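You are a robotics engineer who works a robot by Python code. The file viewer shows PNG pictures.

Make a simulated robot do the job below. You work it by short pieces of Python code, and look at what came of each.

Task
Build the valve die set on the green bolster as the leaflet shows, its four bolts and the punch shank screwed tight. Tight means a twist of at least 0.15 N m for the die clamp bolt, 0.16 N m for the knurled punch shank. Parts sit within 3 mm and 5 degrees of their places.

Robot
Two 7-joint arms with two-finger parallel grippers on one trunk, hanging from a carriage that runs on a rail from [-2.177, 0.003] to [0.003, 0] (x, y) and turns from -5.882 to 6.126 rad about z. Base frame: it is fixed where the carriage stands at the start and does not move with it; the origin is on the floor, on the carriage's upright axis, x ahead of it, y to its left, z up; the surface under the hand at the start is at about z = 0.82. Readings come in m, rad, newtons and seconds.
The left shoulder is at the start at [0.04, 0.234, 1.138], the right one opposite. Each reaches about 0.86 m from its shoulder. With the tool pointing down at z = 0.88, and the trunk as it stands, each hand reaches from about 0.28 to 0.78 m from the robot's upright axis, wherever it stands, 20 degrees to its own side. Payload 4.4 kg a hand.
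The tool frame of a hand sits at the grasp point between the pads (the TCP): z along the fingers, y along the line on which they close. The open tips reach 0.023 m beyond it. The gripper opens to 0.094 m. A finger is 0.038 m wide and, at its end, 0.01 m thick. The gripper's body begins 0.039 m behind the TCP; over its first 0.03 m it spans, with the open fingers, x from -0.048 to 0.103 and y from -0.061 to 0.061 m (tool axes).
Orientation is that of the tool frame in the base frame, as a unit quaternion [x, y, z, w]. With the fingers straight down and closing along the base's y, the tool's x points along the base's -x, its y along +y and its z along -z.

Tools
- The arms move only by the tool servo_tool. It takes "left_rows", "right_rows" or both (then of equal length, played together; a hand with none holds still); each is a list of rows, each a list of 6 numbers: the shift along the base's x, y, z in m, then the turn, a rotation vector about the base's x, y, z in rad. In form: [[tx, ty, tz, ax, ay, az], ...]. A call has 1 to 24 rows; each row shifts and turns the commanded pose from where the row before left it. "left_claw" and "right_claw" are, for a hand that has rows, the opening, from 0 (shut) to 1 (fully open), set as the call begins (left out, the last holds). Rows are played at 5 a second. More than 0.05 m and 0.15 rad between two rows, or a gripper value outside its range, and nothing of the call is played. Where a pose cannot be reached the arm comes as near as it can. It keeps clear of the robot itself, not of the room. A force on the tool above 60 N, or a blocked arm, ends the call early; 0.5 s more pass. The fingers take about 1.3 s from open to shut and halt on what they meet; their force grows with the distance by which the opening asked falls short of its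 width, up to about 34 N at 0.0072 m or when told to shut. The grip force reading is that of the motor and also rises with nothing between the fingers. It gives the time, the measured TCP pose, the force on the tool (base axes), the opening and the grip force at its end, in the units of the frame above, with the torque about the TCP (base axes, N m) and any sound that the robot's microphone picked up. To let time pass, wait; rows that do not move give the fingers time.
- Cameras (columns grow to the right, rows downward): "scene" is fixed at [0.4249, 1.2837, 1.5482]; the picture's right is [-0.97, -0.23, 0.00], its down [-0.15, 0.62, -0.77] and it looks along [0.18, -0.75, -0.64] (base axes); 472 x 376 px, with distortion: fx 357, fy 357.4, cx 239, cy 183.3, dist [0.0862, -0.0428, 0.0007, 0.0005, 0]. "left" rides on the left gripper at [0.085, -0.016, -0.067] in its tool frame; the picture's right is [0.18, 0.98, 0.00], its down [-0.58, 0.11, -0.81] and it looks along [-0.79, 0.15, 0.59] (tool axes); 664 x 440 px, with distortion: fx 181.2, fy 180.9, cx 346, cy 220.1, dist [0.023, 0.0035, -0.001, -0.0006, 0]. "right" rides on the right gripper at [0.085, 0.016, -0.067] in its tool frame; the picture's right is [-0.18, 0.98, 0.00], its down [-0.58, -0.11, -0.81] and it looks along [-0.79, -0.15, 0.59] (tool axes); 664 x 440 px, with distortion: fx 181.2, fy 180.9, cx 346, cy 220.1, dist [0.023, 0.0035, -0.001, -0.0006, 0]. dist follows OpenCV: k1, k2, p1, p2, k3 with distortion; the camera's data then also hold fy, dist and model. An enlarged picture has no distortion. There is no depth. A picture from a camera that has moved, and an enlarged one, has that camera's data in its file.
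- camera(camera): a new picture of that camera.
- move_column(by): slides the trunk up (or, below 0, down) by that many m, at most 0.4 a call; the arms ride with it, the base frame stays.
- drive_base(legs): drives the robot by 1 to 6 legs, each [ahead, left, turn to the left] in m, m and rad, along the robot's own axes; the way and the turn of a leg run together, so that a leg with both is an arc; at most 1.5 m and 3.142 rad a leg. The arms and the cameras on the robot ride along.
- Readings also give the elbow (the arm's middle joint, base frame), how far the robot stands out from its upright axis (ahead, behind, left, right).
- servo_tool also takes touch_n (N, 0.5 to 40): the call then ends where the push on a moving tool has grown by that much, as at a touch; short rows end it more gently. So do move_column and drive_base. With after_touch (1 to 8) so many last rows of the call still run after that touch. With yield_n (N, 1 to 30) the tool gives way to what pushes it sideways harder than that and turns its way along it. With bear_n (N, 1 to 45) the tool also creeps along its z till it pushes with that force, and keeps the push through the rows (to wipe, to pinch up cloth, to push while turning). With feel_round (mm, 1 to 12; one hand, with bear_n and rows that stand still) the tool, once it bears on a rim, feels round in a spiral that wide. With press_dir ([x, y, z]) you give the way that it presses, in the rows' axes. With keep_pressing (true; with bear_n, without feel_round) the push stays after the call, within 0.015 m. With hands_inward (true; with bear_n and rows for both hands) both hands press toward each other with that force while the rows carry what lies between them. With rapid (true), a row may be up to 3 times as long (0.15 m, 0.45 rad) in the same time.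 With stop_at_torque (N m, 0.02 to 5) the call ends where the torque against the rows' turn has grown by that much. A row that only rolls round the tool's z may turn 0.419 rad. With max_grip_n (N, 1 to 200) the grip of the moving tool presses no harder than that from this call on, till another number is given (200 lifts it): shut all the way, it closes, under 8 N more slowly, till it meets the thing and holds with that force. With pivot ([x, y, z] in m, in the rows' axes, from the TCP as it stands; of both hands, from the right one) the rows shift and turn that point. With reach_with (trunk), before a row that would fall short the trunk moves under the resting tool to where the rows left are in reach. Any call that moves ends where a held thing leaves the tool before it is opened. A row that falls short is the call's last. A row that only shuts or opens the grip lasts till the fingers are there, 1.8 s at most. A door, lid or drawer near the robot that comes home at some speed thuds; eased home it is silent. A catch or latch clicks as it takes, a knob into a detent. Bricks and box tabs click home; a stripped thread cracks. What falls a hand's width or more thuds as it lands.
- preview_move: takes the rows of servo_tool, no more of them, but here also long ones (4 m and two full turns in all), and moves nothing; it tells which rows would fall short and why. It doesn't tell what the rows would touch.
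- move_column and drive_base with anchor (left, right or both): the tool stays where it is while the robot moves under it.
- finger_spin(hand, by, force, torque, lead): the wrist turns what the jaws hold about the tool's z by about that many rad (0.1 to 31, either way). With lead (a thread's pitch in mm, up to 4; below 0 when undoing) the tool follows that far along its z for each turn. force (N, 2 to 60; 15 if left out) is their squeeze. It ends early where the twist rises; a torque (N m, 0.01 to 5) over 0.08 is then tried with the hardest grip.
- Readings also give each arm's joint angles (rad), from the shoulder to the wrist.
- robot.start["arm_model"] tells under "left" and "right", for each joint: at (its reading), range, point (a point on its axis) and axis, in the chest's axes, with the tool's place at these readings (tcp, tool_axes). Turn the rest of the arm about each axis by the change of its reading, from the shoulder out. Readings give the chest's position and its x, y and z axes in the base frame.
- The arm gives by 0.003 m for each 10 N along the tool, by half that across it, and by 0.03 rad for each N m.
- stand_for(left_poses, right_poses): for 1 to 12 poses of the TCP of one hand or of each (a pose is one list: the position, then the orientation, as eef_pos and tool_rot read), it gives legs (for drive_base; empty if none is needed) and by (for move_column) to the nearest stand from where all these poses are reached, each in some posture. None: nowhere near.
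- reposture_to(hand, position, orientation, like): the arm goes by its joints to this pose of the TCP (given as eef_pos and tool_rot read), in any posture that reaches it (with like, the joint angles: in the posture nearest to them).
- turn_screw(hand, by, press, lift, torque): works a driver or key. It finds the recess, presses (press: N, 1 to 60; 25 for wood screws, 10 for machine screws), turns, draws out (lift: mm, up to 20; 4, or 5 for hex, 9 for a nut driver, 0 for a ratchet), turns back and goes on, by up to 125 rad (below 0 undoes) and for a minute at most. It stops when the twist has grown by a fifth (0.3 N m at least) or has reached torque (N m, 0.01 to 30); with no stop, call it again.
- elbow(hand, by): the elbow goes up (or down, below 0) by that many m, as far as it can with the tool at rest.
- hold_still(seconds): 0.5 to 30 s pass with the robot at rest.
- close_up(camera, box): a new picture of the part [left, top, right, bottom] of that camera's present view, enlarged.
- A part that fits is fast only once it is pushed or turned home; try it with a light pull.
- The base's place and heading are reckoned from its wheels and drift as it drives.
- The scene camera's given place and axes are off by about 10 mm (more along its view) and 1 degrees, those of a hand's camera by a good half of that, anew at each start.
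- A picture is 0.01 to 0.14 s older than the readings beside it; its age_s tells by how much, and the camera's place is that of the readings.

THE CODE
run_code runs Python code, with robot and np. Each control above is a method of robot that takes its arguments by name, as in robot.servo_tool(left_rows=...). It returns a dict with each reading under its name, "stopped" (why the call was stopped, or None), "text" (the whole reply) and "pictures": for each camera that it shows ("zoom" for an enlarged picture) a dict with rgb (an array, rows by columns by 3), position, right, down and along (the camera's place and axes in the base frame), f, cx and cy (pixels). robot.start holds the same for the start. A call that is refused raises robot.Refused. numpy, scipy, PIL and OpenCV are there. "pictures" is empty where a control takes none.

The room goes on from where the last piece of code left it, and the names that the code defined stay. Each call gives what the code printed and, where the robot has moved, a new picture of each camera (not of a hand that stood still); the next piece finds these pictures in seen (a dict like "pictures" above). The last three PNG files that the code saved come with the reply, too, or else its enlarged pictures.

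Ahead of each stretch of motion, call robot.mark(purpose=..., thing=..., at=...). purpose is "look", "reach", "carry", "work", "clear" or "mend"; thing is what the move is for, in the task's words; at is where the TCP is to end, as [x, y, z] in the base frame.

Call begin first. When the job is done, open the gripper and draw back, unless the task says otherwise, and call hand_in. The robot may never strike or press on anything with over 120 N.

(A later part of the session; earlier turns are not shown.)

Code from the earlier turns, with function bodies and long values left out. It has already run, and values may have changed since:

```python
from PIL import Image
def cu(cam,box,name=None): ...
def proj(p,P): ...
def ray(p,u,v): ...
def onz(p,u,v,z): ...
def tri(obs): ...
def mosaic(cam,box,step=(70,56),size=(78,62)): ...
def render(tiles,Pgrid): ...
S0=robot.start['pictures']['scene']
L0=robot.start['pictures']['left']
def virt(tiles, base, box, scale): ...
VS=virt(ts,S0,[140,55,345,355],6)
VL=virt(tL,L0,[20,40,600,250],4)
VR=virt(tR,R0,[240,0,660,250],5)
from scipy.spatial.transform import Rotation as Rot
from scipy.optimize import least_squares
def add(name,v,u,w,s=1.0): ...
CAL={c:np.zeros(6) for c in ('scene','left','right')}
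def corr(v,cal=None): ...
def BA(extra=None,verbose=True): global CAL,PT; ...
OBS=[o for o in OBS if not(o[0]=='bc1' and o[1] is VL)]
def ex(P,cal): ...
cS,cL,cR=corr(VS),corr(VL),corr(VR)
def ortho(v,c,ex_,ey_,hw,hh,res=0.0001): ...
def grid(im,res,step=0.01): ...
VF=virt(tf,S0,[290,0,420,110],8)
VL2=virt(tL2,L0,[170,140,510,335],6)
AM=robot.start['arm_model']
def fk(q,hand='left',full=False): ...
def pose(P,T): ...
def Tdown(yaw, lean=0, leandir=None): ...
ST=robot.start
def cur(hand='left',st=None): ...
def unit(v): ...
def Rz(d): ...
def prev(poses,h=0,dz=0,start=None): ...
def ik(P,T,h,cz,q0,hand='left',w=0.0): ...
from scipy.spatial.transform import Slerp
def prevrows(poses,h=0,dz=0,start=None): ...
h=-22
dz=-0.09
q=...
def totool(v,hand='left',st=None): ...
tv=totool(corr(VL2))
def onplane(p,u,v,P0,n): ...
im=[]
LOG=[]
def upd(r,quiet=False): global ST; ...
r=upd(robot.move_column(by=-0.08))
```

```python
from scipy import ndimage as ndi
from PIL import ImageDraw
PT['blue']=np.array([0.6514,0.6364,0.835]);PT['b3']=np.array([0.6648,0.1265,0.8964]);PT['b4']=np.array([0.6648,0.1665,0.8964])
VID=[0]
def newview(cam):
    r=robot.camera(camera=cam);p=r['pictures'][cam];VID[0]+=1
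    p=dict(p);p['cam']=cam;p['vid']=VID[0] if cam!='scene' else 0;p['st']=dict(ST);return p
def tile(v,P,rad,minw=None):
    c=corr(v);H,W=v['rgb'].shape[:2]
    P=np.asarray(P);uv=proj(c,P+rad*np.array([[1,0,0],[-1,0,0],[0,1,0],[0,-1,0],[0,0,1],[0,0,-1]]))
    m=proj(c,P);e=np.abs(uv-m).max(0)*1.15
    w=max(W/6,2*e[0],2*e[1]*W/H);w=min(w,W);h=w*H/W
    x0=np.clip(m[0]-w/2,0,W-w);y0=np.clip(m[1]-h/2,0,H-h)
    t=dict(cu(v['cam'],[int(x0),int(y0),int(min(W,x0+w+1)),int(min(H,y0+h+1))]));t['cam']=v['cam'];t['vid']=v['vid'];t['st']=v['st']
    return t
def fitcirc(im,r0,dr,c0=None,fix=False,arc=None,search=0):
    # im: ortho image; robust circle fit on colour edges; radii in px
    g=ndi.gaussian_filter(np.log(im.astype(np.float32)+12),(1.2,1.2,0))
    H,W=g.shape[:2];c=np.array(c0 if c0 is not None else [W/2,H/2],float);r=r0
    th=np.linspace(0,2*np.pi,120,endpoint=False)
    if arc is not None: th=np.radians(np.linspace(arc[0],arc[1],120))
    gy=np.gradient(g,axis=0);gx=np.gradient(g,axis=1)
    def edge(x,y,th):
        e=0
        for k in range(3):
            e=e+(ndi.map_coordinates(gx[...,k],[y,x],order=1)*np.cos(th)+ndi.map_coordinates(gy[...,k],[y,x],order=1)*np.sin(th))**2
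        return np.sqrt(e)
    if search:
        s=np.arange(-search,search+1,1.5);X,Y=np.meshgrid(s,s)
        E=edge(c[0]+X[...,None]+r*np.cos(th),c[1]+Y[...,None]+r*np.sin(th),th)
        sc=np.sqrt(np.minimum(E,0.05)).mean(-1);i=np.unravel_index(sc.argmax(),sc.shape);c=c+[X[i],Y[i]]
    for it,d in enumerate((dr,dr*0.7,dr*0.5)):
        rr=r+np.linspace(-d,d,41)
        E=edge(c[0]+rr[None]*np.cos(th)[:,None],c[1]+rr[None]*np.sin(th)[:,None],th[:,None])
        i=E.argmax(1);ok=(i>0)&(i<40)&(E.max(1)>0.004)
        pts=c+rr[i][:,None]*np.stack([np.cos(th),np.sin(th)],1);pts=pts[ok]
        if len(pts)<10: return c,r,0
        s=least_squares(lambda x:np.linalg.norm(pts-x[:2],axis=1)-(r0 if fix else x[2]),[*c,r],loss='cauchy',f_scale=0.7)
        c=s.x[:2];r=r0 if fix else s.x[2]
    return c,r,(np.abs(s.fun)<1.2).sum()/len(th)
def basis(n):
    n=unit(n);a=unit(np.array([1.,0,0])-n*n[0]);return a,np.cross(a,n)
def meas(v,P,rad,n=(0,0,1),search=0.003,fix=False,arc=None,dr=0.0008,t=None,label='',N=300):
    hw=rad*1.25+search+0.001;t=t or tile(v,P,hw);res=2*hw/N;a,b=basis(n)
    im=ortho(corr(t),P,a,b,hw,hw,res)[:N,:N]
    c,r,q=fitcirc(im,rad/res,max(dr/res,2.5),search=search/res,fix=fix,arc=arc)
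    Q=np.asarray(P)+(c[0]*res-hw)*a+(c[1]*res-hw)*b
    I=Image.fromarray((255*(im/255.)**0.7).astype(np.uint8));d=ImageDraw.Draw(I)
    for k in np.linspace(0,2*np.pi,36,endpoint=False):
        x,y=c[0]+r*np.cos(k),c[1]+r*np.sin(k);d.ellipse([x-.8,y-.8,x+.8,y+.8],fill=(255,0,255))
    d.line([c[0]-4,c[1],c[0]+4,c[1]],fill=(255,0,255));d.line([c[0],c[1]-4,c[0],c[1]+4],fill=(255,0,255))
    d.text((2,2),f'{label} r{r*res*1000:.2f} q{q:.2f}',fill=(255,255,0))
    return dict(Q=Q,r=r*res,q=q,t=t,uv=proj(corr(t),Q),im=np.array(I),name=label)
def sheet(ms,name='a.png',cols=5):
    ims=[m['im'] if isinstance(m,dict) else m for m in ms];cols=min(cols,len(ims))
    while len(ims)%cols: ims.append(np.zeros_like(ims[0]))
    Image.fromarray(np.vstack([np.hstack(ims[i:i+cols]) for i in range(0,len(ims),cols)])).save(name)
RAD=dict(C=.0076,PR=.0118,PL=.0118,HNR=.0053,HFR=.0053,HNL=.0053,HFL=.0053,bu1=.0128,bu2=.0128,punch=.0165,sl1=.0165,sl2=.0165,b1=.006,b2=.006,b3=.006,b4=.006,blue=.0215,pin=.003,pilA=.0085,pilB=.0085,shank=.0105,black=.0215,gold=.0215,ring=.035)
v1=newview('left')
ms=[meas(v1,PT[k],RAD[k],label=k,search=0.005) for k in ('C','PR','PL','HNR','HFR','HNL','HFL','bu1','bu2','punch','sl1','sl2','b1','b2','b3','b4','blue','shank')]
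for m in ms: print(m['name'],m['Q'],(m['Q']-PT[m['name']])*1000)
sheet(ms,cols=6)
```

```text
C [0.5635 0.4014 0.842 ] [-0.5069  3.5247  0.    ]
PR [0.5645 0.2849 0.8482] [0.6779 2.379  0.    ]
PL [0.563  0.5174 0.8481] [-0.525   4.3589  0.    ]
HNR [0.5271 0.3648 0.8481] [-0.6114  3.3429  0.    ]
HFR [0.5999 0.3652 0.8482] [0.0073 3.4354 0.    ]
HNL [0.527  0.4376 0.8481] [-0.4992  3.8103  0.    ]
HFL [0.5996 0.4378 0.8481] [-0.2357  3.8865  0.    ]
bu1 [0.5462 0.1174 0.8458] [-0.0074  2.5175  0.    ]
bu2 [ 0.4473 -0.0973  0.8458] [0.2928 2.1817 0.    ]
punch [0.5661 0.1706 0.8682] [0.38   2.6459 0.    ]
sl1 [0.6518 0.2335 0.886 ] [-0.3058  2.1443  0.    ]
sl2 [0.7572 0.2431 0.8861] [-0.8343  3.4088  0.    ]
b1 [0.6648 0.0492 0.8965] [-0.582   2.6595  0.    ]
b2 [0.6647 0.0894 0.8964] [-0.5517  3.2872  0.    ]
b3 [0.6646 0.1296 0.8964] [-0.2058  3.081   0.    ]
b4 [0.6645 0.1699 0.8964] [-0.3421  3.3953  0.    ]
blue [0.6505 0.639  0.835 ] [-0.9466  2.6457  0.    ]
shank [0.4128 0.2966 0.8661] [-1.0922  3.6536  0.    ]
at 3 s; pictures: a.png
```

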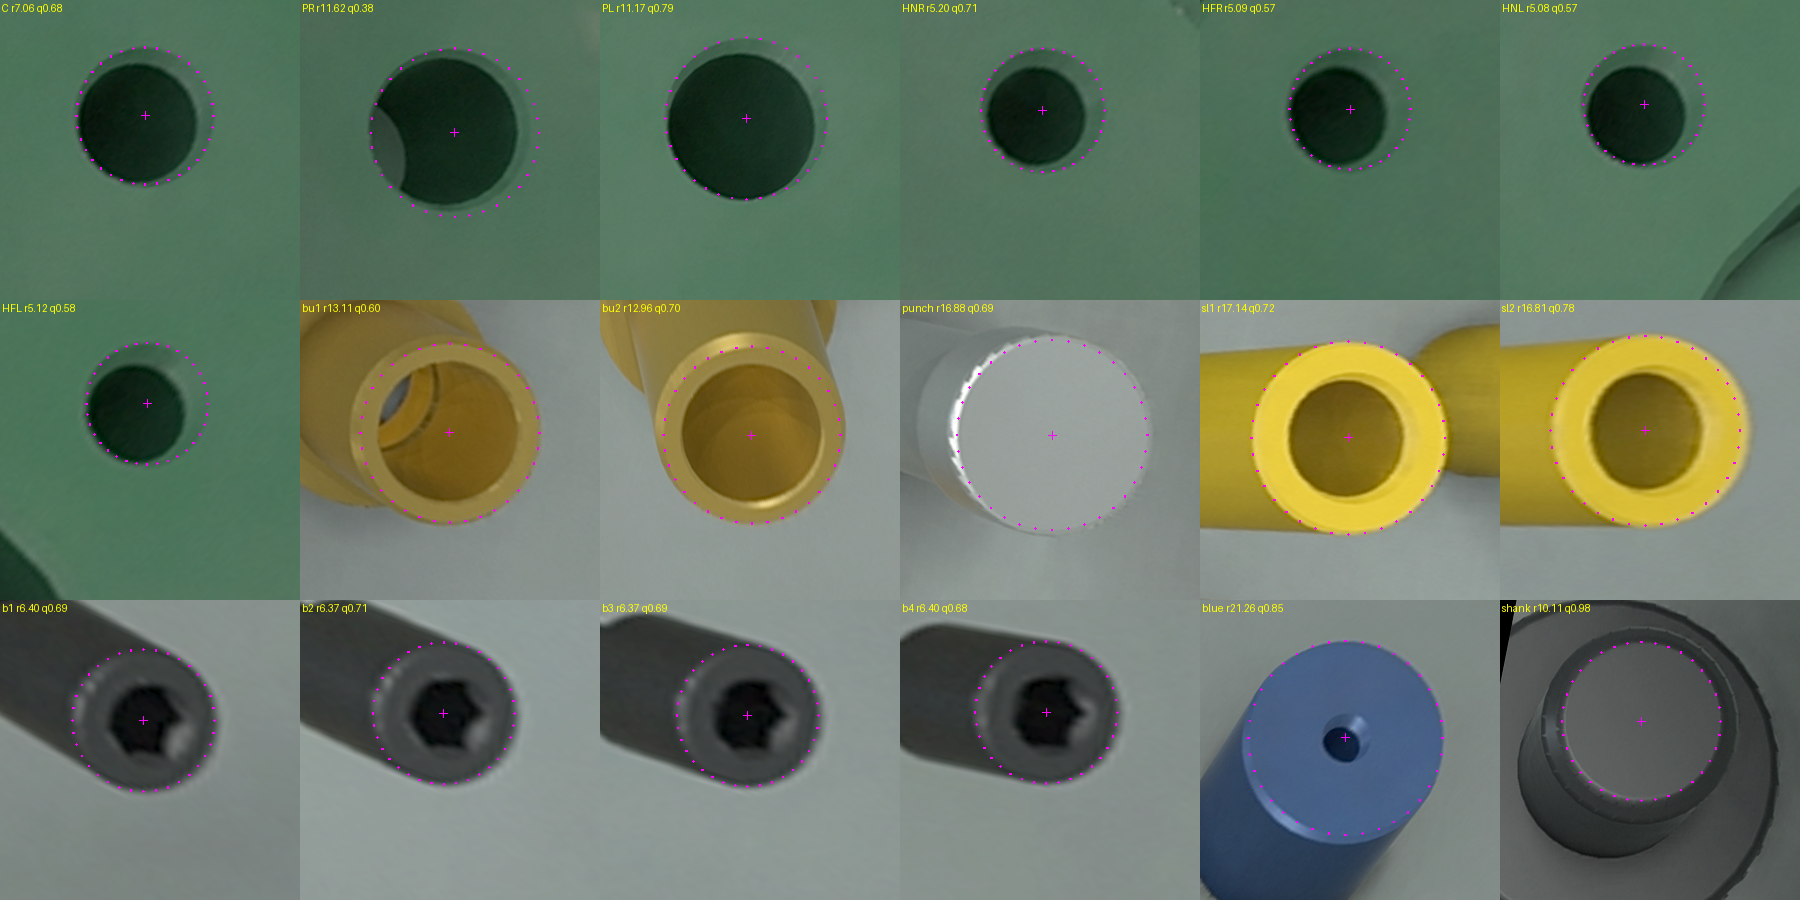

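```python
def Mof(v):
    M=np.stack([v['right'],v['down'],v['along']],1);U,_,Vt=np.linalg.svd(M);return U@Vt
for v,st in ((L0,robot.start),(v1,ST)):
    P,T=cur('left',st);print(T.T@(v['position']-P),(T.T@Mof(v)).ravel())
VS['vid']=0;VF['vid']=0;VL['vid']=-1;VL2['vid']=-1;VR['vid']=-2
VIEWS={};OB=[];VC={}
def addob(name,t,u,w,sig):
    VIEWS.setdefault(t['vid'],dict(cam=t['cam'],pos=t['position'].copy(),M=Mof(t)))
    d=np.linalg.solve(np.stack([t['right'],t['down'],t['along']],1),ray(t,u,w));OB.append((name,t['vid'],d/np.linalg.norm(d),sig))
def addm(ms,sig=0.00015):
    for m in ms:
        if m['q']>0.3: addob(m['name'],m['t'],*m['uv'],max(sig/np.linalg.norm(m['Q']-m['t']['position']),0.0005))
for n,v,u,w,s in OBS: addob(n,v,u,w,1.3/v['f'])
addob('blue',VS,489,988,1.3/VS['f']);addob('b3',VS,692,327,1.3/VS['f']);addob('b4',VS,678,359,1.3/VS['f'])
addm(ms)
def corr(v,cal=None):
    c=(cal or CAL)[v['cam']];M=Mof(v)
    p=v['position']+M@c[:3];M2=M@Rot.from_rotvec(c[3:]).as_matrix()
    if v.get('vid') in VC:
        R,t=VC[v['vid']];p=R@p+t;M2=R@M2
    w=dict(v);w['position']=p;w['right'],w['down'],w['along']=M2.T
    return w
_P,_T=cur('left',robot.start);MOUNT=(np.array([0.085,-0.016,-0.067]),_T.T@Mof(L0))
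def camdir(v,u,w):
    d=np.linalg.solve(np.stack([v['right'],v['down'],v['along']],1),ray(v,u,w));return d/np.linalg.norm(d)
GD=np.array([camdir(VL2,*uv) for uv in [(387,806),(1735,890),(735,828),(1470,874),(305,648),(1778,765),(130,1012),(1912,1080),(592,98),(1512,242),(640,355),(1376,452)]])
def gripcon(c):
    p=MOUNT[0]+MOUNT[1]@c[:3];D=GD@(MOUNT[1]@Rot.from_rotvec(c[3:]).as_matrix()).T
    Q=p+D[:8]*((0.026-p[0])/D[:8,0])[:,None];F=p+D[8:]*((0.023-p[2])/D[8:,2])[:,None]
    r=[]
    for i in (0,2,4,6): r+=[(Q[i,1]+Q[i+1,1])/0.0004,(Q[i,2]-Q[i+1,2])/0.0004]
    r+=[(F[0,1]+F[1,1])/0.0015,(F[2,1]+F[3,1])/0.0015,F[:,0].mean()/0.0008,(Q[4:6,2].mean()+0.039)/0.001]
    return np.array(r),Q,F
EXTRA=[]
def BA(verbose=True):
    global CAL,VC
    from collections import Counter
    cnt=Counter(o[0] for o in OB);names=sorted(n for n in cnt if cnt[n]>1);ni={n:i for i,n in enumerate(names)}
    ob=[o for o in OB if o[0] in ni];vids=sorted(VIEWS);vi={v:i for i,v in enumerate(vids)}
    oi=np.array([ni[o[0]] for o in ob]);ov=np.array([vi[o[1]] for o in ob]);od=np.array([o[2] for o in ob]);osg=np.array([o[3] for o in ob])
    a=np.cross(od,[0,1,0]);a/=np.linalg.norm(a,axis=1)[:,None];b=np.cross(od,a)
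    cams=['scene','left','right'];vc=np.array([cams.index(VIEWS[v]['cam']) for v in vids])
    vp=np.array([VIEWS[v]['pos'] for v in vids]);vM=np.array([VIEWS[v]['M'] for v in vids]);pre=np.array([v<=0 for v in vids])
    sig=np.array([[.007,.007,.012,.012,.012,.012],[.004]*3+[.007]*3,[.004]*3+[.007]*3]);nv=len(vids)
    def parts(x):
        cal=x[:18].reshape(3,6);g=x[18:21];dv=x[21:21+6*nv].reshape(nv,6);P=x[21+6*nv:].reshape(-1,3)
        R=Rot.from_rotvec(dv[:,3:]).as_matrix();t=vp+dv[:,:3]-np.einsum('nij,nj->ni',R,vp)
        G=Rz(np.degrees(g[2]));R[pre]=G@R[pre];t[pre]=t[pre]@G.T+[g[0],g[1],0]
        return cal,g,dv,P,R,t
    def res(x):
        cal,g,dv,P,R,t=parts(x)
        p=vp+np.einsum('nij,nj->ni',vM,cal[vc,:3]);M=vM@Rot.from_rotvec(cal[:,3:]).as_matrix()[vc]
        p=np.einsum('nij,nj->ni',R,p)+t;M=R@M
        d=np.einsum('nji,nj->ni',M[ov],P[oi]-p[ov]);d/=np.linalg.norm(d,axis=1)[:,None]
        e=np.stack([(d*a).sum(1),(d*b).sum(1)],1)/osg[:,None]
        e=e/(1+(e**2).sum(1,keepdims=True)/4)**0.25
        Pd=dict(zip(names,P))
        z=np.array([Pd[k][2] for k in ('PR','PL','HNR','HFR','HNL','HFL','bc1','bc2')])
        r=list((z-z.mean())/0.0002)
        for u,w in (('sl1','sl2'),('bu1','bu2'),('pilA','pilB'),('b1','b2'),('b1','b3'),('b1','b4')): r.append((Pd[u][2]-Pd[w][2])/0.0003)
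        r.append((np.linalg.norm(Pd['PL']-Pd['PR'])-0.230)/0.0005)
        for f in EXTRA: r+=list(f(Pd,cal))
        return np.r_[e.ravel(),(cal/sig).ravel(),g/[.002,.002,.01],(dv/([.0006]*3+[.0015]*3)).ravel(),r,gripcon(cal[1])[0]]
    x0=np.r_[np.concatenate([CAL[c] for c in cams]),np.zeros(3+6*nv),np.concatenate([PT[n] for n in names])]
    s=least_squares(res,x0,x_scale=0.001,method='lm' if len(res(x0))>len(x0) else 'trf')
    cal,g,dv,P,R,t=parts(s.x)
    CAL={c:cal[i] for i,c in enumerate(cams)};VC={v:(R[i],t[i]) for i,v in enumerate(vids)};PT.update(zip(names,P))
    e=np.linalg.norm(s.fun[:2*len(ob)].reshape(-1,2),axis=1)
    print('cal',CAL['left']*1000,'g',g*1000,'rms',np.sqrt((e**2).mean()).round(2),'bad',[(o[0],o[1],round(float(k),1)) for o,k in zip(ob,e) if k>2.5])
    if verbose:
        for v,d in list(zip(vids,dv))[-6:]: print('view',v,np.round(d*1000,1))
        print('grip',np.round(gripcon(cal[1])[0],1))
BA()
def show(*ks):
    for k in ks: print(k,PT[k])
show('C','PR','PL','pin','pilB','b1','gold','blue');print(gripcon(CAL['left'])[1:])
```

```text
[ 0.0856 -0.0159 -0.0667] [ 0.1839 -0.5799 -0.7937  0.9829  0.109   0.1482  0.0006 -0.8074  0.59  ]
[ 0.0847 -0.0162 -0.0659] [ 0.1848 -0.5814 -0.7923  0.9828  0.108   0.15   -0.0016 -0.8064  0.5914]
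cal [ 1.4893 -0.9738 -2.8256  2.1346 -5.8516 -1.4432] g [0.8504 0.5378 1.9289] rms 0.49 bad []
view -2 [ 0.1  0.1 -0.   0.3  0.1  0. ]
view -1 [-0.  -0.   0.  -0.2  0.6 -0. ]
view 0 [ 0.  -0.   0.   0.3 -0.2  0.1]
view 1 [-0.1 -0.  -0.  -0.7 -0.3 -0. ]
grip [ 0.5 -0.3  0.1 -0.1 -0.5 -0.7 -0.1  0.2 -0.4  0.3  0.1 -0.1]
C [0.5643 0.4008 0.8438]
PR [0.5651 0.2854 0.8501]
PL [0.5636 0.5154 0.85  ]
pin [0.665  0.0062 0.8875]
pilB [ 0.6657 -0.0485  0.9649]
b1 [0.6655 0.0508 0.8979]
gold [0.4011 0.6887 0.8278]
blue [0.6515 0.6373 0.836 ]
(array([[ 0.026 , -0.0398, -0.0479],
       [ 0.026 ,  0.04  , -0.0478],
       [ 0.026 , -0.0218, -0.0479],
       [ 0.026 ,  0.0219, -0.0478],
       [ 0.026 , -0.0471, -0.0393],
       [ 0.026 ,  0.0469, -0.039 ],
       [ 0.026 , -0.0474, -0.0581],
       [ 0.026 ,  0.0474, -0.0582]]), array([[ 0.0188, -0.048 ,  0.023 ],
       [ 0.0185,  0.0475,  0.023 ],
       [-0.0178, -0.0479,  0.023 ],
       [-0.0192,  0.0484,  0.023 ]]))
at 3 s; pictures: none, as the robot has not moved
```

```python
CMD={'left':cur('left'),'right':cur('right')}
def mkrows(start,wps,v=0.04,w=0.125,blend=0.03,n=None):
    Ps=[np.asarray(start[0],float)];Ts=[start[1]]
    for p,t in wps: Ps.append(np.asarray(p,float));Ts.append(Ts[-1] if t is None else t)
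    Ps=np.array(Ps);K=len(Ps)-1;sl=Slerp(np.arange(K+1),Rot.from_matrix(np.array(Ts)))
    lin=lambda u:np.stack([np.interp(u,np.arange(K+1),Ps[:,k]) for k in range(3)],-1)
    u=np.linspace(0,K,200*K+1);P=lin(u);L=np.maximum(np.linalg.norm(np.diff(Ps,axis=0),axis=1),1e-6)
    for i in range(1,K):
        a=min(0.5,blend/L[i-1]);b=min(0.5,blend/L[i]);m=(u>=i-a)&(u<=i+b)
        s=np.where(u[m]<i,(u[m]-i+a)/a/2,0.5+(u[m]-i)/b/2)[:,None]
        P[m]=(1-s)**2*lin(i-a)+2*s*(1-s)*Ps[i]+s**2*lin(i+b)
    R=sl(u);ds=np.hypot(np.linalg.norm(np.diff(P,axis=0),axis=1)/v,(R[1:]*R[:-1].inv()).magnitude()/w)+1e-9
    S=np.r_[0,np.cumsum(ds)];N=n or max(1,int(np.ceil(S[-1]+(1.6 if S[-1]>1 else 0))))
    sp=np.minimum(1,np.minimum(np.arange(1,N+1)/2.3,np.arange(N,0,-1)/3.0));s=np.r_[0,np.cumsum(sp)]/sp.sum()*S[-1]
    uu=np.clip(np.interp(s,S,u),0,K);PP=np.stack([np.interp(s,S,P[:,k]) for k in range(3)],-1);RR=sl(uu)
    rows=np.c_[np.diff(PP,axis=0),(RR[1:]*RR[:-1].inv()).as_rotvec()]
    return rows.tolist(),(Ps[-1],Ts[-1])
def go(wps,claw=None,v=0.04,w=0.125,blend=0.03,n=None,check=True,dry=False,right=None,pad=0,**kw):
    rows,end=mkrows(CMD['left'],wps,v,w,blend,n);rows+=[[0.]*6]*pad
    if dry: print(len(rows),robot.preview_move(left_rows=rows[:24])['text']);return
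    rr=None
    if right: rr,rend=mkrows(CMD['right'],right,n=len(rows))
    for i in range(0,len(rows),24):
        a=dict(left_rows=rows[i:i+24])
        if rr: a['right_rows']=rr[i:i+24]
        if check:
            t=robot.preview_move(**a)['text']
            if 'every row is in reach' not in t: raise RuntimeError(t)
        if claw is not None: a['left_claw']=float(np.clip(claw/0.094,0,1))
        r=upd(robot.servo_tool(**a,**kw),quiet=(i+24<len(rows)))
        if r['stopped']:
            CMD['left']=cur();print('STOPPED',r['stopped']);return r
    CMD['left']=end
    if rr: CMD['right']=rend
    P,T=cur();print('   err mm',(P-end[0])*1000,'mrad',Rot.from_matrix(T@end[1].T).as_rotvec()*1000)
    return r
def up(P,d): return np.asarray(P,float)+[0,0,d]
def at(P,z): return np.array([P[0],P[1],z])
robot.mark(purpose='reach',thing='pilot pin',at=at(PT['pin'],0.895).tolist())
r=go([([0.64,0.05,0.985],Tdown(45)),(at(PT['pin'],0.945),Tdown(57))],claw=0.026)
```

```text
t 6.6 stop None P [0.6636 0.0052 0.9439] z [-0.0054  0.0016 -1.    ] yaw 57.0 F [-0.3, 0.9, -0.5] M [0.01, -0.01, -0.01] w 0.0258 g 0.0
   q [1.583, 0.663, -1.447, 1.391, 1.56, -1.707, 2.101] elbow [0.4931, 0.28, 1.0616] chest [0.0005, -0.0002, 1.0549] {"left joints allow a turn about the tool's z of": [5.061, -0.873]}
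   err mm [-1.3746 -0.9909 -1.1   ] mrad [ 1.6065  5.4234 -0.4535]
at 7 s; pictures: scene, left
```

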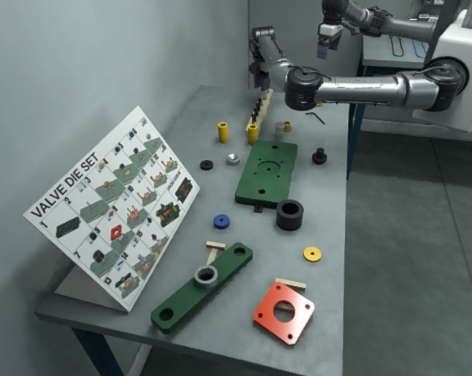

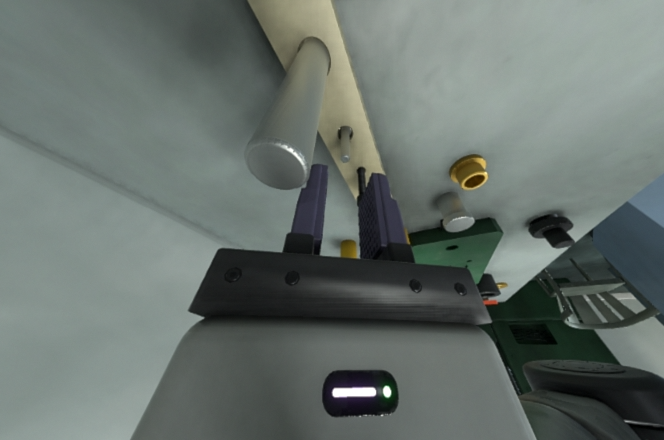

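```python
RAD.update(C=.0072,PR=.0113,PL=.0113,HNR=.0052,HFR=.0052,HNL=.0052,HFL=.0052,bu1=.013,bu2=.013,punch=.0168,sl1=.0168,sl2=.0168,b1=.0063,b2=.0063,b3=.0063,b4=.0063,shank=.0101,blue=.0213,pin=.0025)
def look(keys,cam='left',v=None,name='a.png',cols=6,**kw):
    v=v or newview(cam)
    ms=[meas(v,PT[k],RAD[k],label=k,**kw) for k in keys]
    for m in ms: print(m['name'],np.round((m['Q']-PT[m['name']])[:2]*1000,1),end='; ')
    print();sheet(ms,name,cols);return v,ms
v2,ms=look(['pin','pilB','bu1','punch','PR','shank'])
p=cu('left',[270,100,420,200],'b.png')
```

```text
pin [-1.3 -3. ]; pilB [-2.2 -3.3]; bu1 [-0.7 -2.8]; punch [-0.9 -1.6]; PR [-1.4 -1. ]; shank [-2.3  0.8];
at 7 s; pictures: a.png, b.png
```

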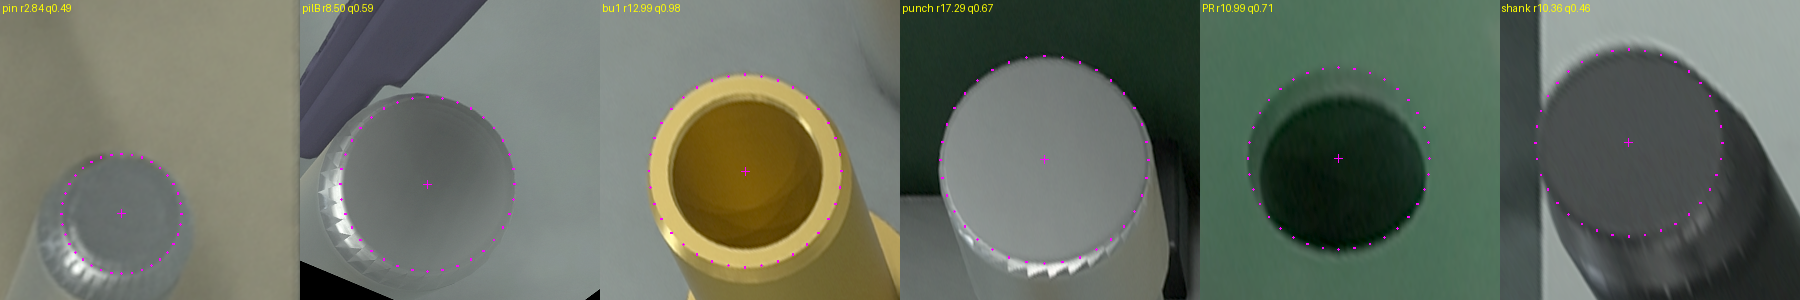

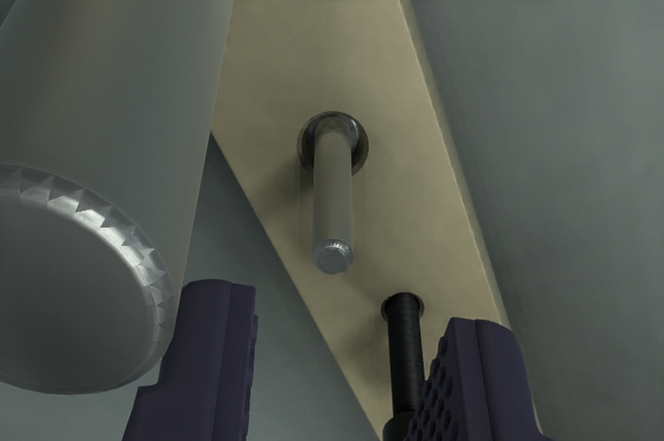

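```python
_r=unit([0.016,0.085,0]);_a=np.r_[np.sqrt(1-0.591**2)*unit([-0.085,0.016]),0.591];MOUNT=(np.array([0.085,-0.016,-0.0668]),np.stack([_r,np.cross(_a,_r),_a],1))
def truetool(v):
    M=Mof(v);p=v['position']
    if v['vid'] in VC: R,t=VC[v['vid']];p=R@p+t;M=R@M
    T=M@MOUNT[1].T;return p-T@MOUNT[0],T
def rep(v,keys=()):
    P,T=truetool(v);Pc,Tc=CMD['left']
    print('true-cmd mm',np.round((P-Pc)*1000,1),'mrad',np.round(Rot.from_matrix(T@Tc.T).as_rotvec()*1000,1))
    for k in keys: print(k,PT[k],'in tool',np.round(T.T@(PT[k]-P)*1000,1))
addm(ms);BA();rep(v2,['pin','pilB','pilA','b1']);show('C','PR','PL')
```

```text
cal [ 1.678  -0.3654 -1.9835  5.2567 -8.362  -0.2987] g [0.8728 0.9257 0.6967] rms 0.5 bad []
view -2 [ 0.1  0.1 -0.   0.3  0.2 -0. ]
view -1 [-0.   0.   0.1  0.3  0.6  0.1]
view 0 [ 0.1 -0.   0.   0.3 -0.2  0.1]
view 1 [-0.2 -0.2 -0.1 -0.8 -0.1 -0.8]
view 2 [ 0.2  0.1  0.1 -0.3 -0.4  0.3]
grip [ 0.4 -0.3  0.2 -0.1 -0.6 -0.7 -0.2  0.1 -0.2  0.3  0.  -0.1]
true-cmd mm [-0.4 -1.4 -1. ] mrad [ 1.2  4.8 -1.1]
pin [0.6645 0.0046 0.8861] in tool [ 0.1 -0.3 57.9]
pilB [ 0.6649 -0.0502  0.9636] in tool [ 45.9 -30.2 -19.6]
pilA [ 0.6651 -0.1101  0.9636] in tool [ 96.1 -63.  -19.7]
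b1 [0.6651 0.0495 0.8967] in tool [-37.8  23.7  47.4]
C [0.5648 0.3999 0.843 ]
PR [0.5651 0.2844 0.8493]
PL [0.5645 0.5145 0.8493]
at 7 s; pictures: none, as the robot has not moved
```

```python
def sync(v): CMD['left']=truetool(v)
def grip(w,n=1,**kw):
    return upd(robot.servo_tool(left_rows=[[0.]*6]*n,left_claw=float(np.clip(w/0.094,0,1)),**kw))
sync(v2)
go([(at(PT['pin'],0.892),Tdown(57))],v=0.02)
grip(0)
v3=newview('left');p=cu('left',[270,120,420,240],'b.png')
```

```text
t 8.0 stop None P [0.6633 0.0056 0.8917] z [ 0.0064 -0.0034 -1.    ] yaw 57.0 F [0.7, 0.1, -0.9] M [0.02, -0.01, 0.01] w 0.0258 g 0.1
   q [1.497, 0.674, -1.459, 1.414, 1.501, -1.621, 2.105] elbow [0.4907, 0.2845, 1.0386] chest [0.0005, -0.0002, 1.0549] {"left joints allow a turn about the tool's z of": [5.061, -0.873]}
   err mm [-1.1932  1.0068 -0.3   ] mrad [-3.364  -6.3777 -0.4535]
t 9.0 stop None P [0.6633 0.0055 0.8916] z [ 0.0064 -0.0034 -1.    ] yaw 57.0 F [-0.1, -1.0, 0.3] M [-0.02, -0.01, 0.01] w 0.0067 g 33.7
   q [1.497, 0.674, -1.459, 1.414, 1.501, -1.621, 2.105] elbow [0.4907, 0.2845, 1.0386] chest [0.0005, -0.0002, 1.0549] {'left_mean force': [-0.2, -0.09, 0.1], 'right_mean force': [0.06, 0.01, -0.16], "left joints allow a turn about the tool's z of": [5.061, -0.873]}
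at 9 s; pictures: scene, left, b.png
```

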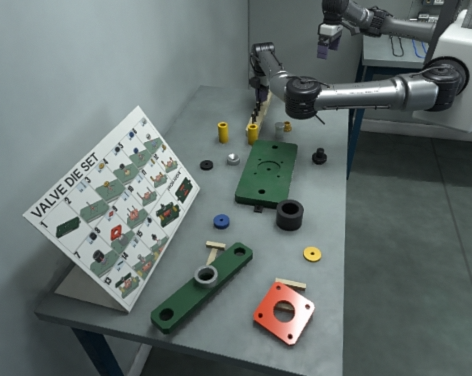

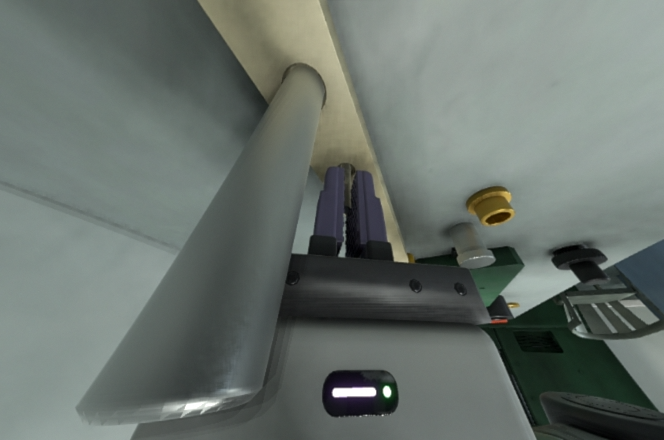

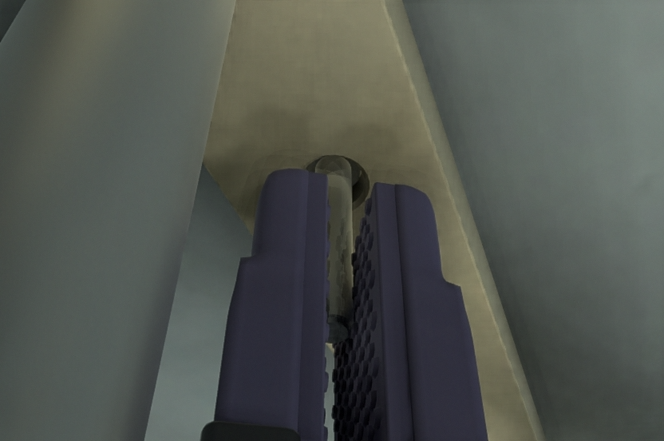

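```python
robot.mark(purpose='carry',thing='pilot pin',at=at(PT['C'],0.90).tolist())
p0=CMD['left'][0]
go([(at(p0,0.955),Tdown(57)),(at(p0,0.99)+[-0.01,0.01,0],Tdown(55)),(at(PT['C'],0.965)+[0.005,-0.03,0],Tdown(12)),(at(PT['C'],0.922),Tdown(10))],blend=0.025)
v4,ms=look(['C','PR','PL','HNR','HNL'])
p=cu('left',[290,100,400,173],'b.png')
```

```text
t 12.8 stop None P [0.5648 0.4021 0.921 ] z [-0.0016 -0.0042 -1.    ] yaw 10.2 F [0.2, 0.4, -0.6] M [-0.03, -0.01, 0.0] w 0.0064 g 33.9
   q [1.414, 1.623, -1.349, 1.803, 1.599, -1.632, 0.737] elbow [0.2723, 0.5461, 1.0626] chest [0.0001, 0.0002, 1.0568] {"left joints allow a turn about the tool's z of": [3.665, -2.269]}
   err mm [ 0.0254  2.1665 -1.    ] mrad [-4.1592  1.6438  3.7085]
C [-0.2  0.5]; PR [-0.8  0.8]; PL [-0.5  0.3]; HNR [-0.4  0.5]; HNL [-0.3  0.6];
at 13 s; pictures: scene, left, a.png, b.png
```

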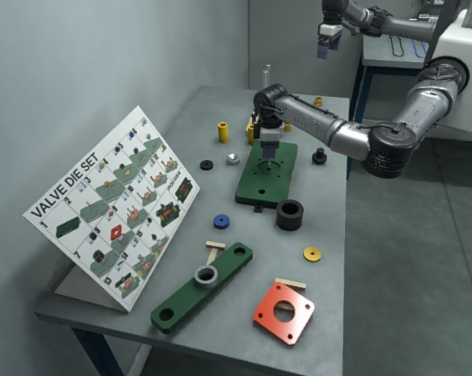

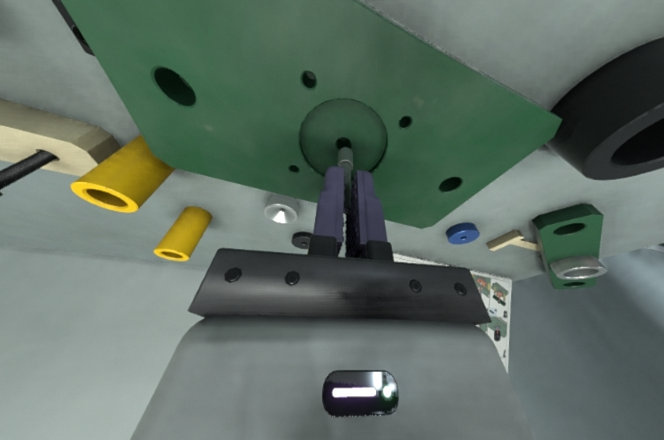

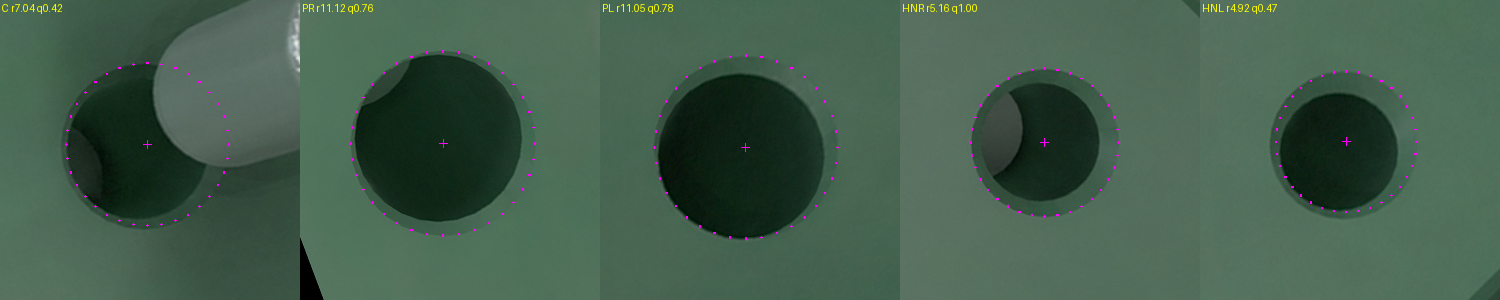

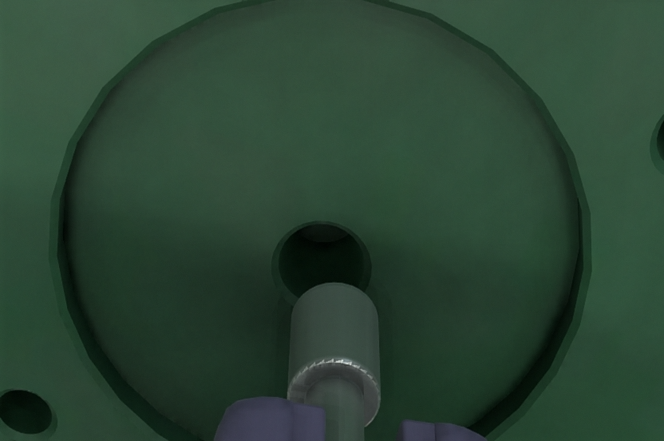

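```python
RAD.update(C=.0073,PR=.0112,PL=.0112)
def remeas(v,ms,**kw):
    return [meas(v,m['Q'],RAD[m['name']],t=m['t'],label=m['name'],fix=True,search=0.001,dr=0.0003,**kw) for m in ms]
ms=remeas(v4,ms);print([(m['name'],round(m['q'],2)) for m in ms]);addm(ms);BA();rep(v4,['C'])
def side(t,c,hw,hh,res=None,N=600):
    # vertical plane through c facing the camera
    ct=corr(t);d=np.asarray(c)-ct['position'];d[2]=0;d=unit(d);a=np.array([d[1],-d[0],0]);res=res or 2*hh/N
    return ortho(ct,c,a,[0,0,-1],hw,hh,res),a,res
def bright(im,g=0.7): return (255*(im/255.)**g).astype(np.uint8)
vs=newview('scene');t=tile(vs,up(PT['C'],0.02),0.03)
im,a,res=side(t,up(PT['C'],0.02),0.02,0.03);print(a,res)
t2=tile(v4,up(PT['C'],0.02),0.02);im2,a2,_=side(t2,up(PT['C'],0.02),0.02,0.03);print(a2)
Image.fromarray(np.hstack([grid(bright(im),res,0.005),grid(bright(im2),res,0.005)])).save('a.png')
```

```text
[('C', np.float64(0.49)), ('PR', np.float64(0.77)), ('PL', np.float64(0.48)), ('HNR', np.float64(0.93)), ('HNL', np.float64(0.75))]
cal [ 1.6367 -0.2799 -1.8218  6.0269 -8.0245 -0.8567] g [0.7373 1.0999 0.7258] rms 0.5 bad []
view -2 [ 0.1  0.1 -0.   0.3  0.3 -0. ]
view -1 [-0.1  0.   0.1  0.4  0.5 -0. ]
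view 0 [ 0.1 -0.   0.   0.3 -0.2  0.1]
view 1 [-0.3 -0.2 -0.1 -0.5 -0.1 -0.7]
view 2 [ 0.1  0.2  0.  -0.2 -0.3  0.2]
view 4 [ 0.1 -0.2  0.1 -0.7 -0.1  0.1]
grip [ 0.4 -0.4  0.2 -0.2 -0.6 -0.9 -0.2 -0.  -0.3  0.3  0.  -0.1]
true-cmd mm [-0.1  2.8 -1.3] mrad [-6.2  2.3  3.5]
C [0.5647 0.4002 0.8427] in tool [ 0.2 -2.  78. ]
[-0.9889 -0.1488  0.    ] 9.999999999999999e-05
[ 0.3094 -0.9509  0.    ]
at 13 s; pictures: a.png
```

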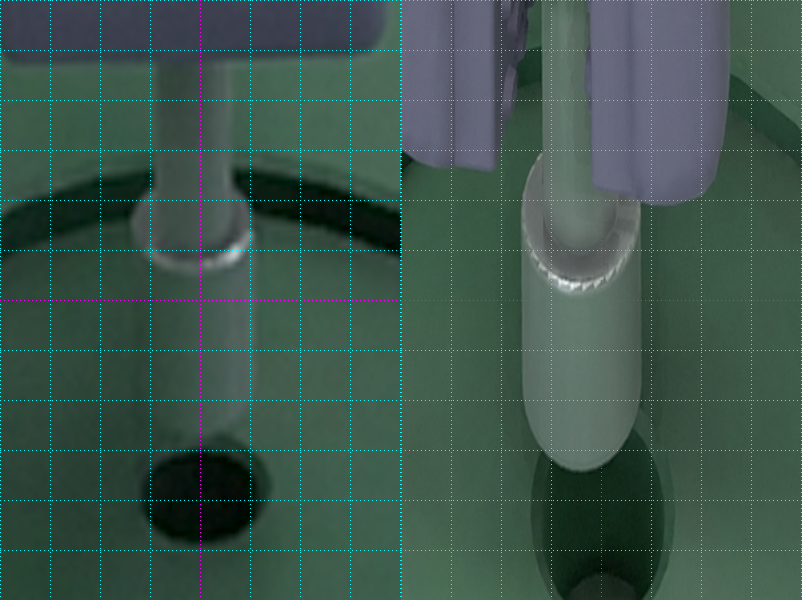

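```python
sync(v4);P,T=CMD['left']
tgt=at(PT['C'],0.914)+[-0.0004,0,0]
go([(tgt,Tdown(10)),(at(tgt,0.887),None)],v=0.005,blend=0.002,touch_n=10)
p=cu('left',[290,110,400,183],'b.png')
```

```text
t 14.8 stop None P [0.5643 0.399  0.8915] z [ 0.0036  0.0043 -1.    ] yaw 9.8 F [-1.5, 1.3, 9.2] M [0.07, 0.06, 0.0] w 0.0064 g 33.7
   q [1.365, 1.621, -1.384, 1.819, 1.571, -1.552, 0.747] elbow [0.2747, 0.5485, 1.06] chest [0.0007, 0.0011, 1.0575] {"left joints allow a turn about the tool's z of": [3.665, -2.269]}
   err mm [ 0.0303 -1.2254  4.5   ] mrad [ 4.335  -3.6375 -4.2628]
at 15 s; pictures: scene, left, b.png
```

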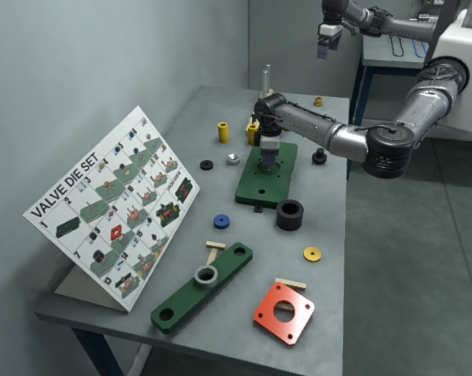

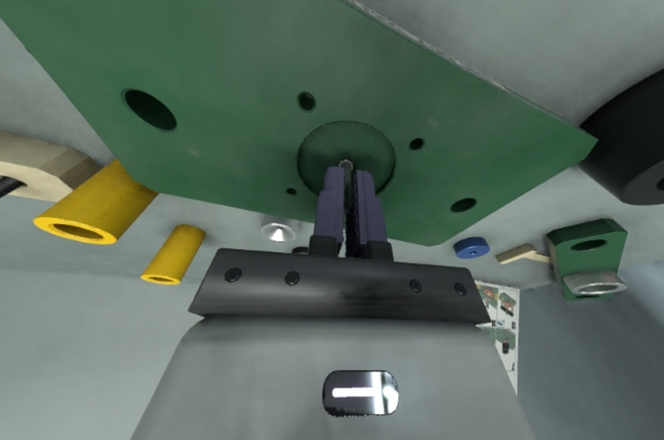

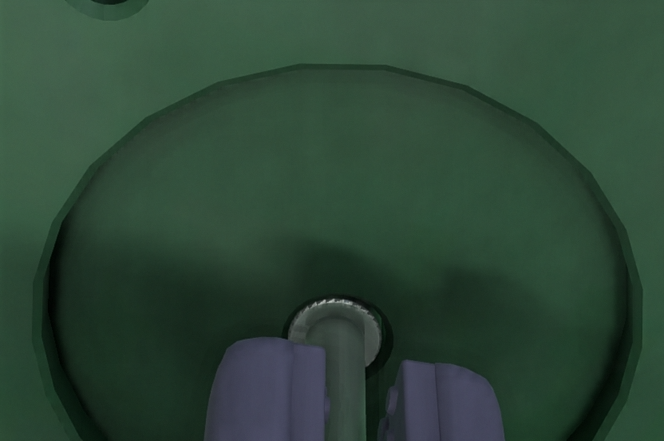

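```python
_mk=mkrows
def go(wps,claw=None,v=0.04,w=0.125,blend=0.03,n=None,check=True,dry=False,right=None,pad=0,lead=0,**kw):
    rows,end=mkrows(CMD['left'],wps,v,w,blend,n);rows=[[0.]*6]*lead+rows+[[0.]*6]*pad
    if dry: print(len(rows),robot.preview_move(left_rows=rows[:24])['text']);return
    rr=None
    if right: rr,rend=mkrows(CMD['right'],right,n=len(rows))
    for i in range(0,len(rows),24):
        a=dict(left_rows=rows[i:i+24])
        if rr: a['right_rows']=rr[i:i+24]
        if check:
            t=robot.preview_move(**a)['text']
            if 'every row is in reach' not in t: raise RuntimeError(t)
        if claw is not None: a['left_claw']=float(np.clip(claw/0.094,0,1))
        r=upd(robot.servo_tool(**a,**kw),quiet=(i+24<len(rows)))
        if r['stopped']:
            CMD['left']=cur();print('STOPPED',r['stopped']);return r
    CMD['left']=end
    if rr: CMD['right']=rend
    P,T=cur();print('   err mm',np.round((P-end[0])*1000,1),'mrad',np.round(Rot.from_matrix(T@end[1].T).as_rotvec()*1000,1))
    return r
def upd(r,quiet=False):
    global ST
    ST={**ST,**{k:v for k,v in r.items() if k!='pictures'}};LOG.append(dict(ST))
    if not quiet:
        P,T=cur()
        print('t',r.get('clock'),'P',P,'z',T[:,2],'yaw',round(np.degrees(np.arctan2(-T[1,0],-T[0,0])),1),'F',ST['left_contact_force'],'M',ST['left_wrist_torque'],'w',ST['left_grip_width'],'g',ST['left_grasp_force'])
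        print('   q',ST['left_joint angles'],'elbz',ST['left_elbow'][2],'chestz',ST['chest position'][2],{k:v for k,v in r.items() if k not in robot.start and 'allow' not in k and not k.startswith('right')})
    return r
robot.mark(purpose='reach',thing='gold disc',at=at(PT['gold'],0.845).tolist())
p0=CMD['left'][0]
go([(at(p0,0.94),Tdown(10)),(at(PT['gold'],0.925)+[0.015,-0.025,0],Tdown(28)),(at(PT['gold'],0.875),Tdown(30))],claw=0.062,lead=2,blend=0.02)
RAD['gold']=0.0212
v5,ms=look(['gold','ring'])
```

```text
t 19.9 P [0.401  0.6858 0.8771] z [-0.0005  0.0019 -1.    ] yaw 29.9 F [-0.2, 0.0, -0.5] M [-0.02, -0.01, -0.01] w 0.0619 g 0.1
   q [1.459, 2.107, -1.607, 1.491, 1.637, -1.443, 0.278] elbz 1.0773 chestz 1.0601 {}
   err mm [-1.2 -2.6  2.1] mrad [ 1.9  0.5 -1.6]
gold [-0.5  0.6]; ring [-0.7 -1.8];
at 20 s; pictures: scene, left, a.png
```

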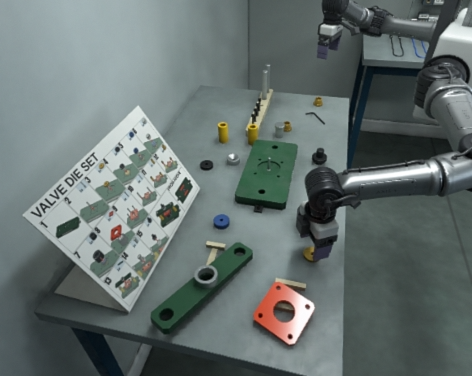

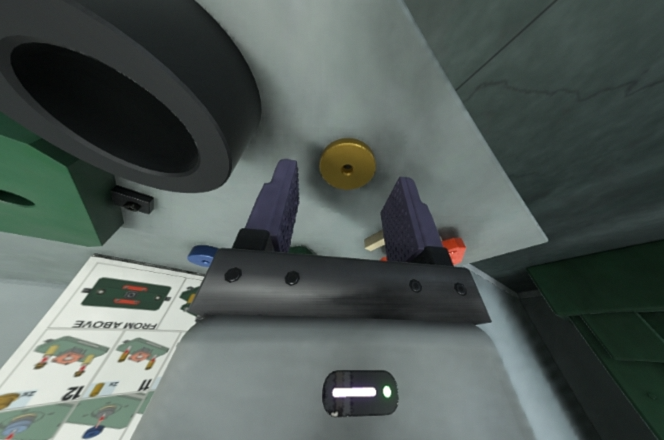

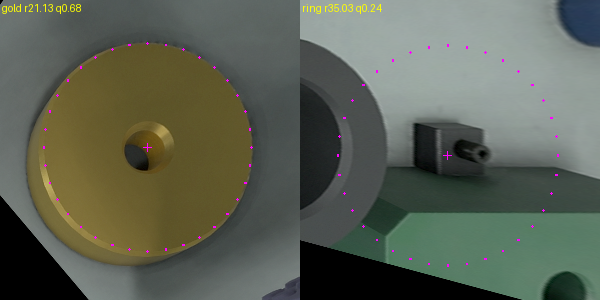

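```python
print(r['text'] if False else '');print({k:v for k,v in LOG[-1].items() if k=='text'}['text'])
ts2=mosaic('scene',[220,130,350,280])
V=virt(ts2,S0,[220,130,360,285],6);V['cam']='scene';V['vid']=0
Image.fromarray(V['rgb']).save('a.png')
t=tile(v5,[0.42,0.58,0.87],0.06)
Image.fromarray(grid(bright(ortho(corr(t),at([0.43,0.58],PT['ring'][2]),[1,0,0],[0,1,0],.08,.08,.0002)),.0002)).save('b.png');print(PT['ring'])
```

```text
clock: 19.9
left_eef_pos: [0.401, 0.6858, 0.8771]
left_tool_rot: [-0.258, 0.966, 0.001, 0.0]
left_contact_force: [-0.2, 0.0, -0.5]
left_wrist_torque: [-0.02, -0.01, -0.01]
left_grip_width: 0.0619
left_grasp_force: 0.1
left_joint angles: [1.459, 2.107, -1.607, 1.491, 1.637, -1.443, 0.278]
left_elbow: [0.0968, 0.5768, 1.0773]
right_eef_pos: [0.4384, -0.1854, 1.0157]
right_tool_rot: [0.187, 0.982, 0.0, 0.001]
right_contact_force: [-0.6, -0.4, 0.9]
right_wrist_torque: [0.0, -0.01, 0.04]
right_grip_width: 0.0939
right_grasp_force: 0.1
right_joint angles: [1.484, 0.251, -1.119, 1.726, 1.55, -2.009, 1.452]
right_elbow: [0.2686, -0.4303, 1.0411]
left joints allow a turn about the tool's z of: [3.142, -2.618]
trunk travel left (down, up): [-0.193, 0.577]
robot x, y, heading: [-0.0005, -0.0005, -0.38]
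stands out: [0.523, 0.199, 0.84, 0.37]
chest position: [-0.001, 0.0004, 1.0601]
chest axes: [[0.9298, -0.3681, -0.0001], [0.3681, 0.9298, 0.0], [0.0001, -0.0001, 1.0]]
[0.4734 0.5878 0.8707]
at 20 s; pictures: a.png, b.png
```

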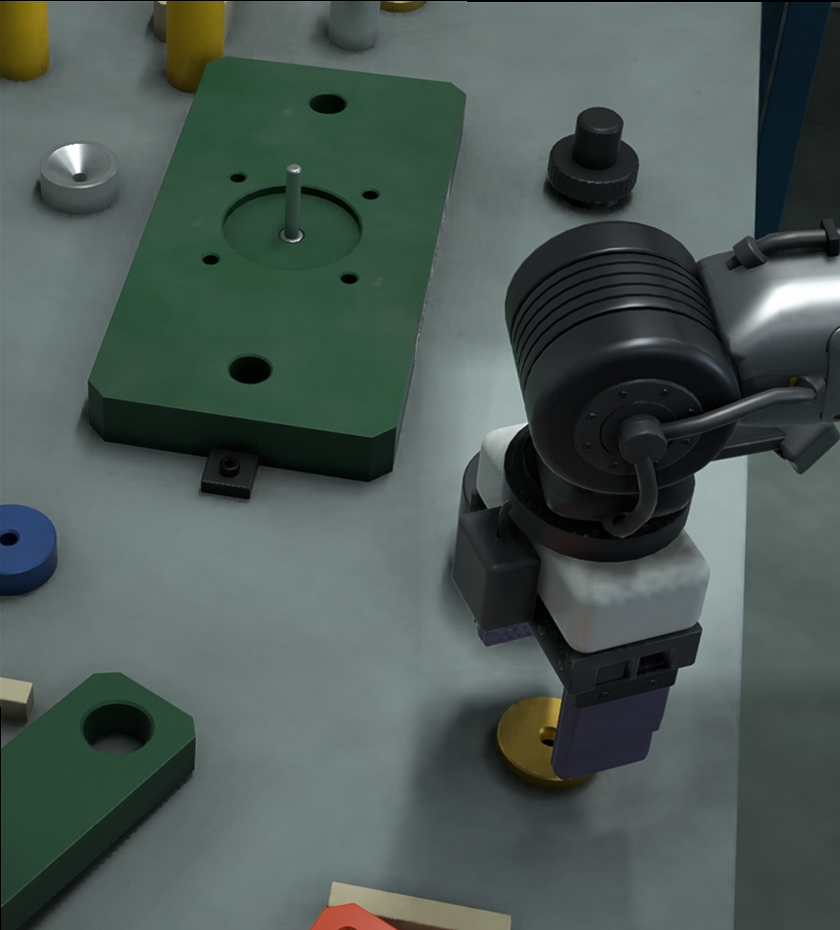

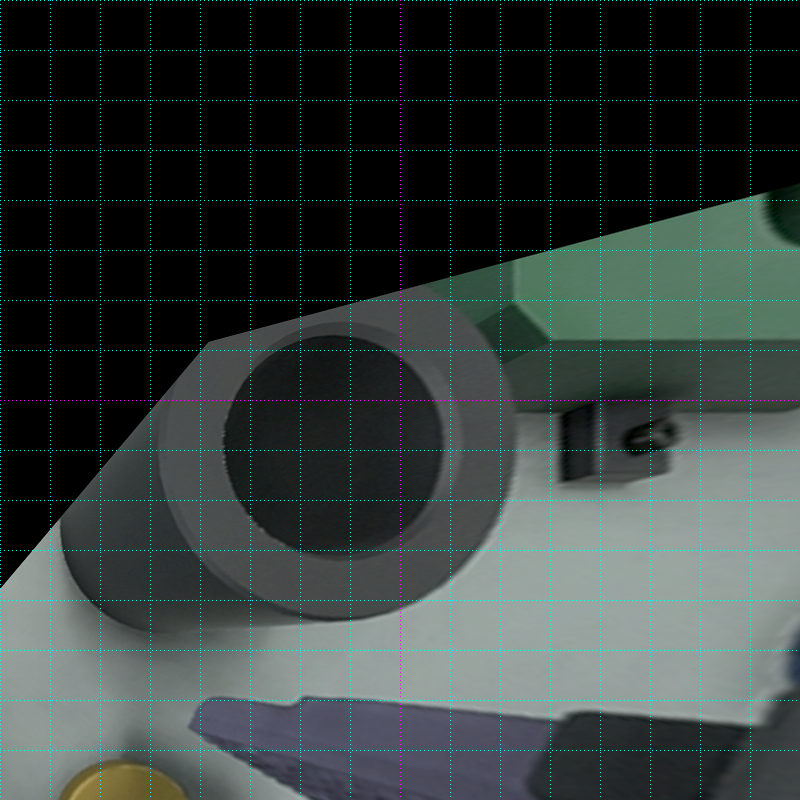

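```python
OB=[o for o in OB if o[0]!='ring'];PT['ring']=np.array([0.4176,0.5885,0.8707])
m=meas(v5,ms[0]['Q'],0.0052,label='gold',search=0.001,dr=0.0004,t=ms[0]['t']);print(m['Q'],ms[0]['Q'],m['r'],m['q'])
addm([m]);BA(False);rep(v5,['gold']);sync(v5)
ZT=PT['gold'][2]-0.006;print(ZT)
go([(at(PT['gold'],0.855),Tdown(30)),(at(PT['gold'],ZT+0.0242),None)],v=0.012,blend=0.005)
grip(0)
v6=newview('left');m6=meas(v6,PT['gold'],0.0052,label='gold',dr=0.0004);print(m6['Q']-PT['gold']);sheet([m,m6])
p=cu('left',[270,120,420,220],'b.png')
```

```text
[0.4018 0.6892 0.8271] [0.4017 0.689  0.8271] 0.005216176539441266 0.49166666666666664
cal [ 1.6019 -0.2971 -2.1447  5.8295 -7.8259 -0.9753] g [0.5225 1.055  0.9307] rms 0.47 bad []
true-cmd mm [-1.2 -2.4  0.6] mrad [-0.1  2.2 -3.2]
gold [0.4017 0.6888 0.8274] in tool [-2.   2.1 48.3]
0.8213743557338631
t 21.3 P [0.4027 0.6885 0.8462] z [-0.0005  0.0019 -1.    ] yaw 29.8 F [-0.2, 0.0, -0.2] M [-0.02, -0.01, -0.02] w 0.0619 g 0.0
   q [1.473, 2.089, -1.696, 1.47, 1.641, -1.365, 0.269] elbz 1.0701 chestz 1.0601 {}
   err mm [ 1.  -0.3  0.6] mrad [ 1.9  0.5 -3.6]
t 22.8 P [0.4028 0.6887 0.8463] z [ 0.0014  0.0024 -1.    ] yaw 29.9 F [-0.5, 0.2, 0.6] M [-0.01, 0.02, 0.03] w 0.0429 g 33.6
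   q [1.463, 2.093, -1.676, 1.473, 1.644, -1.377, 0.269] elbz 1.0672 chestz 1.054 {'left_mean force': [-0.1, 0.21, 0.55]}
[-0.0002  0.0001  0.    ]
at 23 s; pictures: scene, left, a.png, b.png
```

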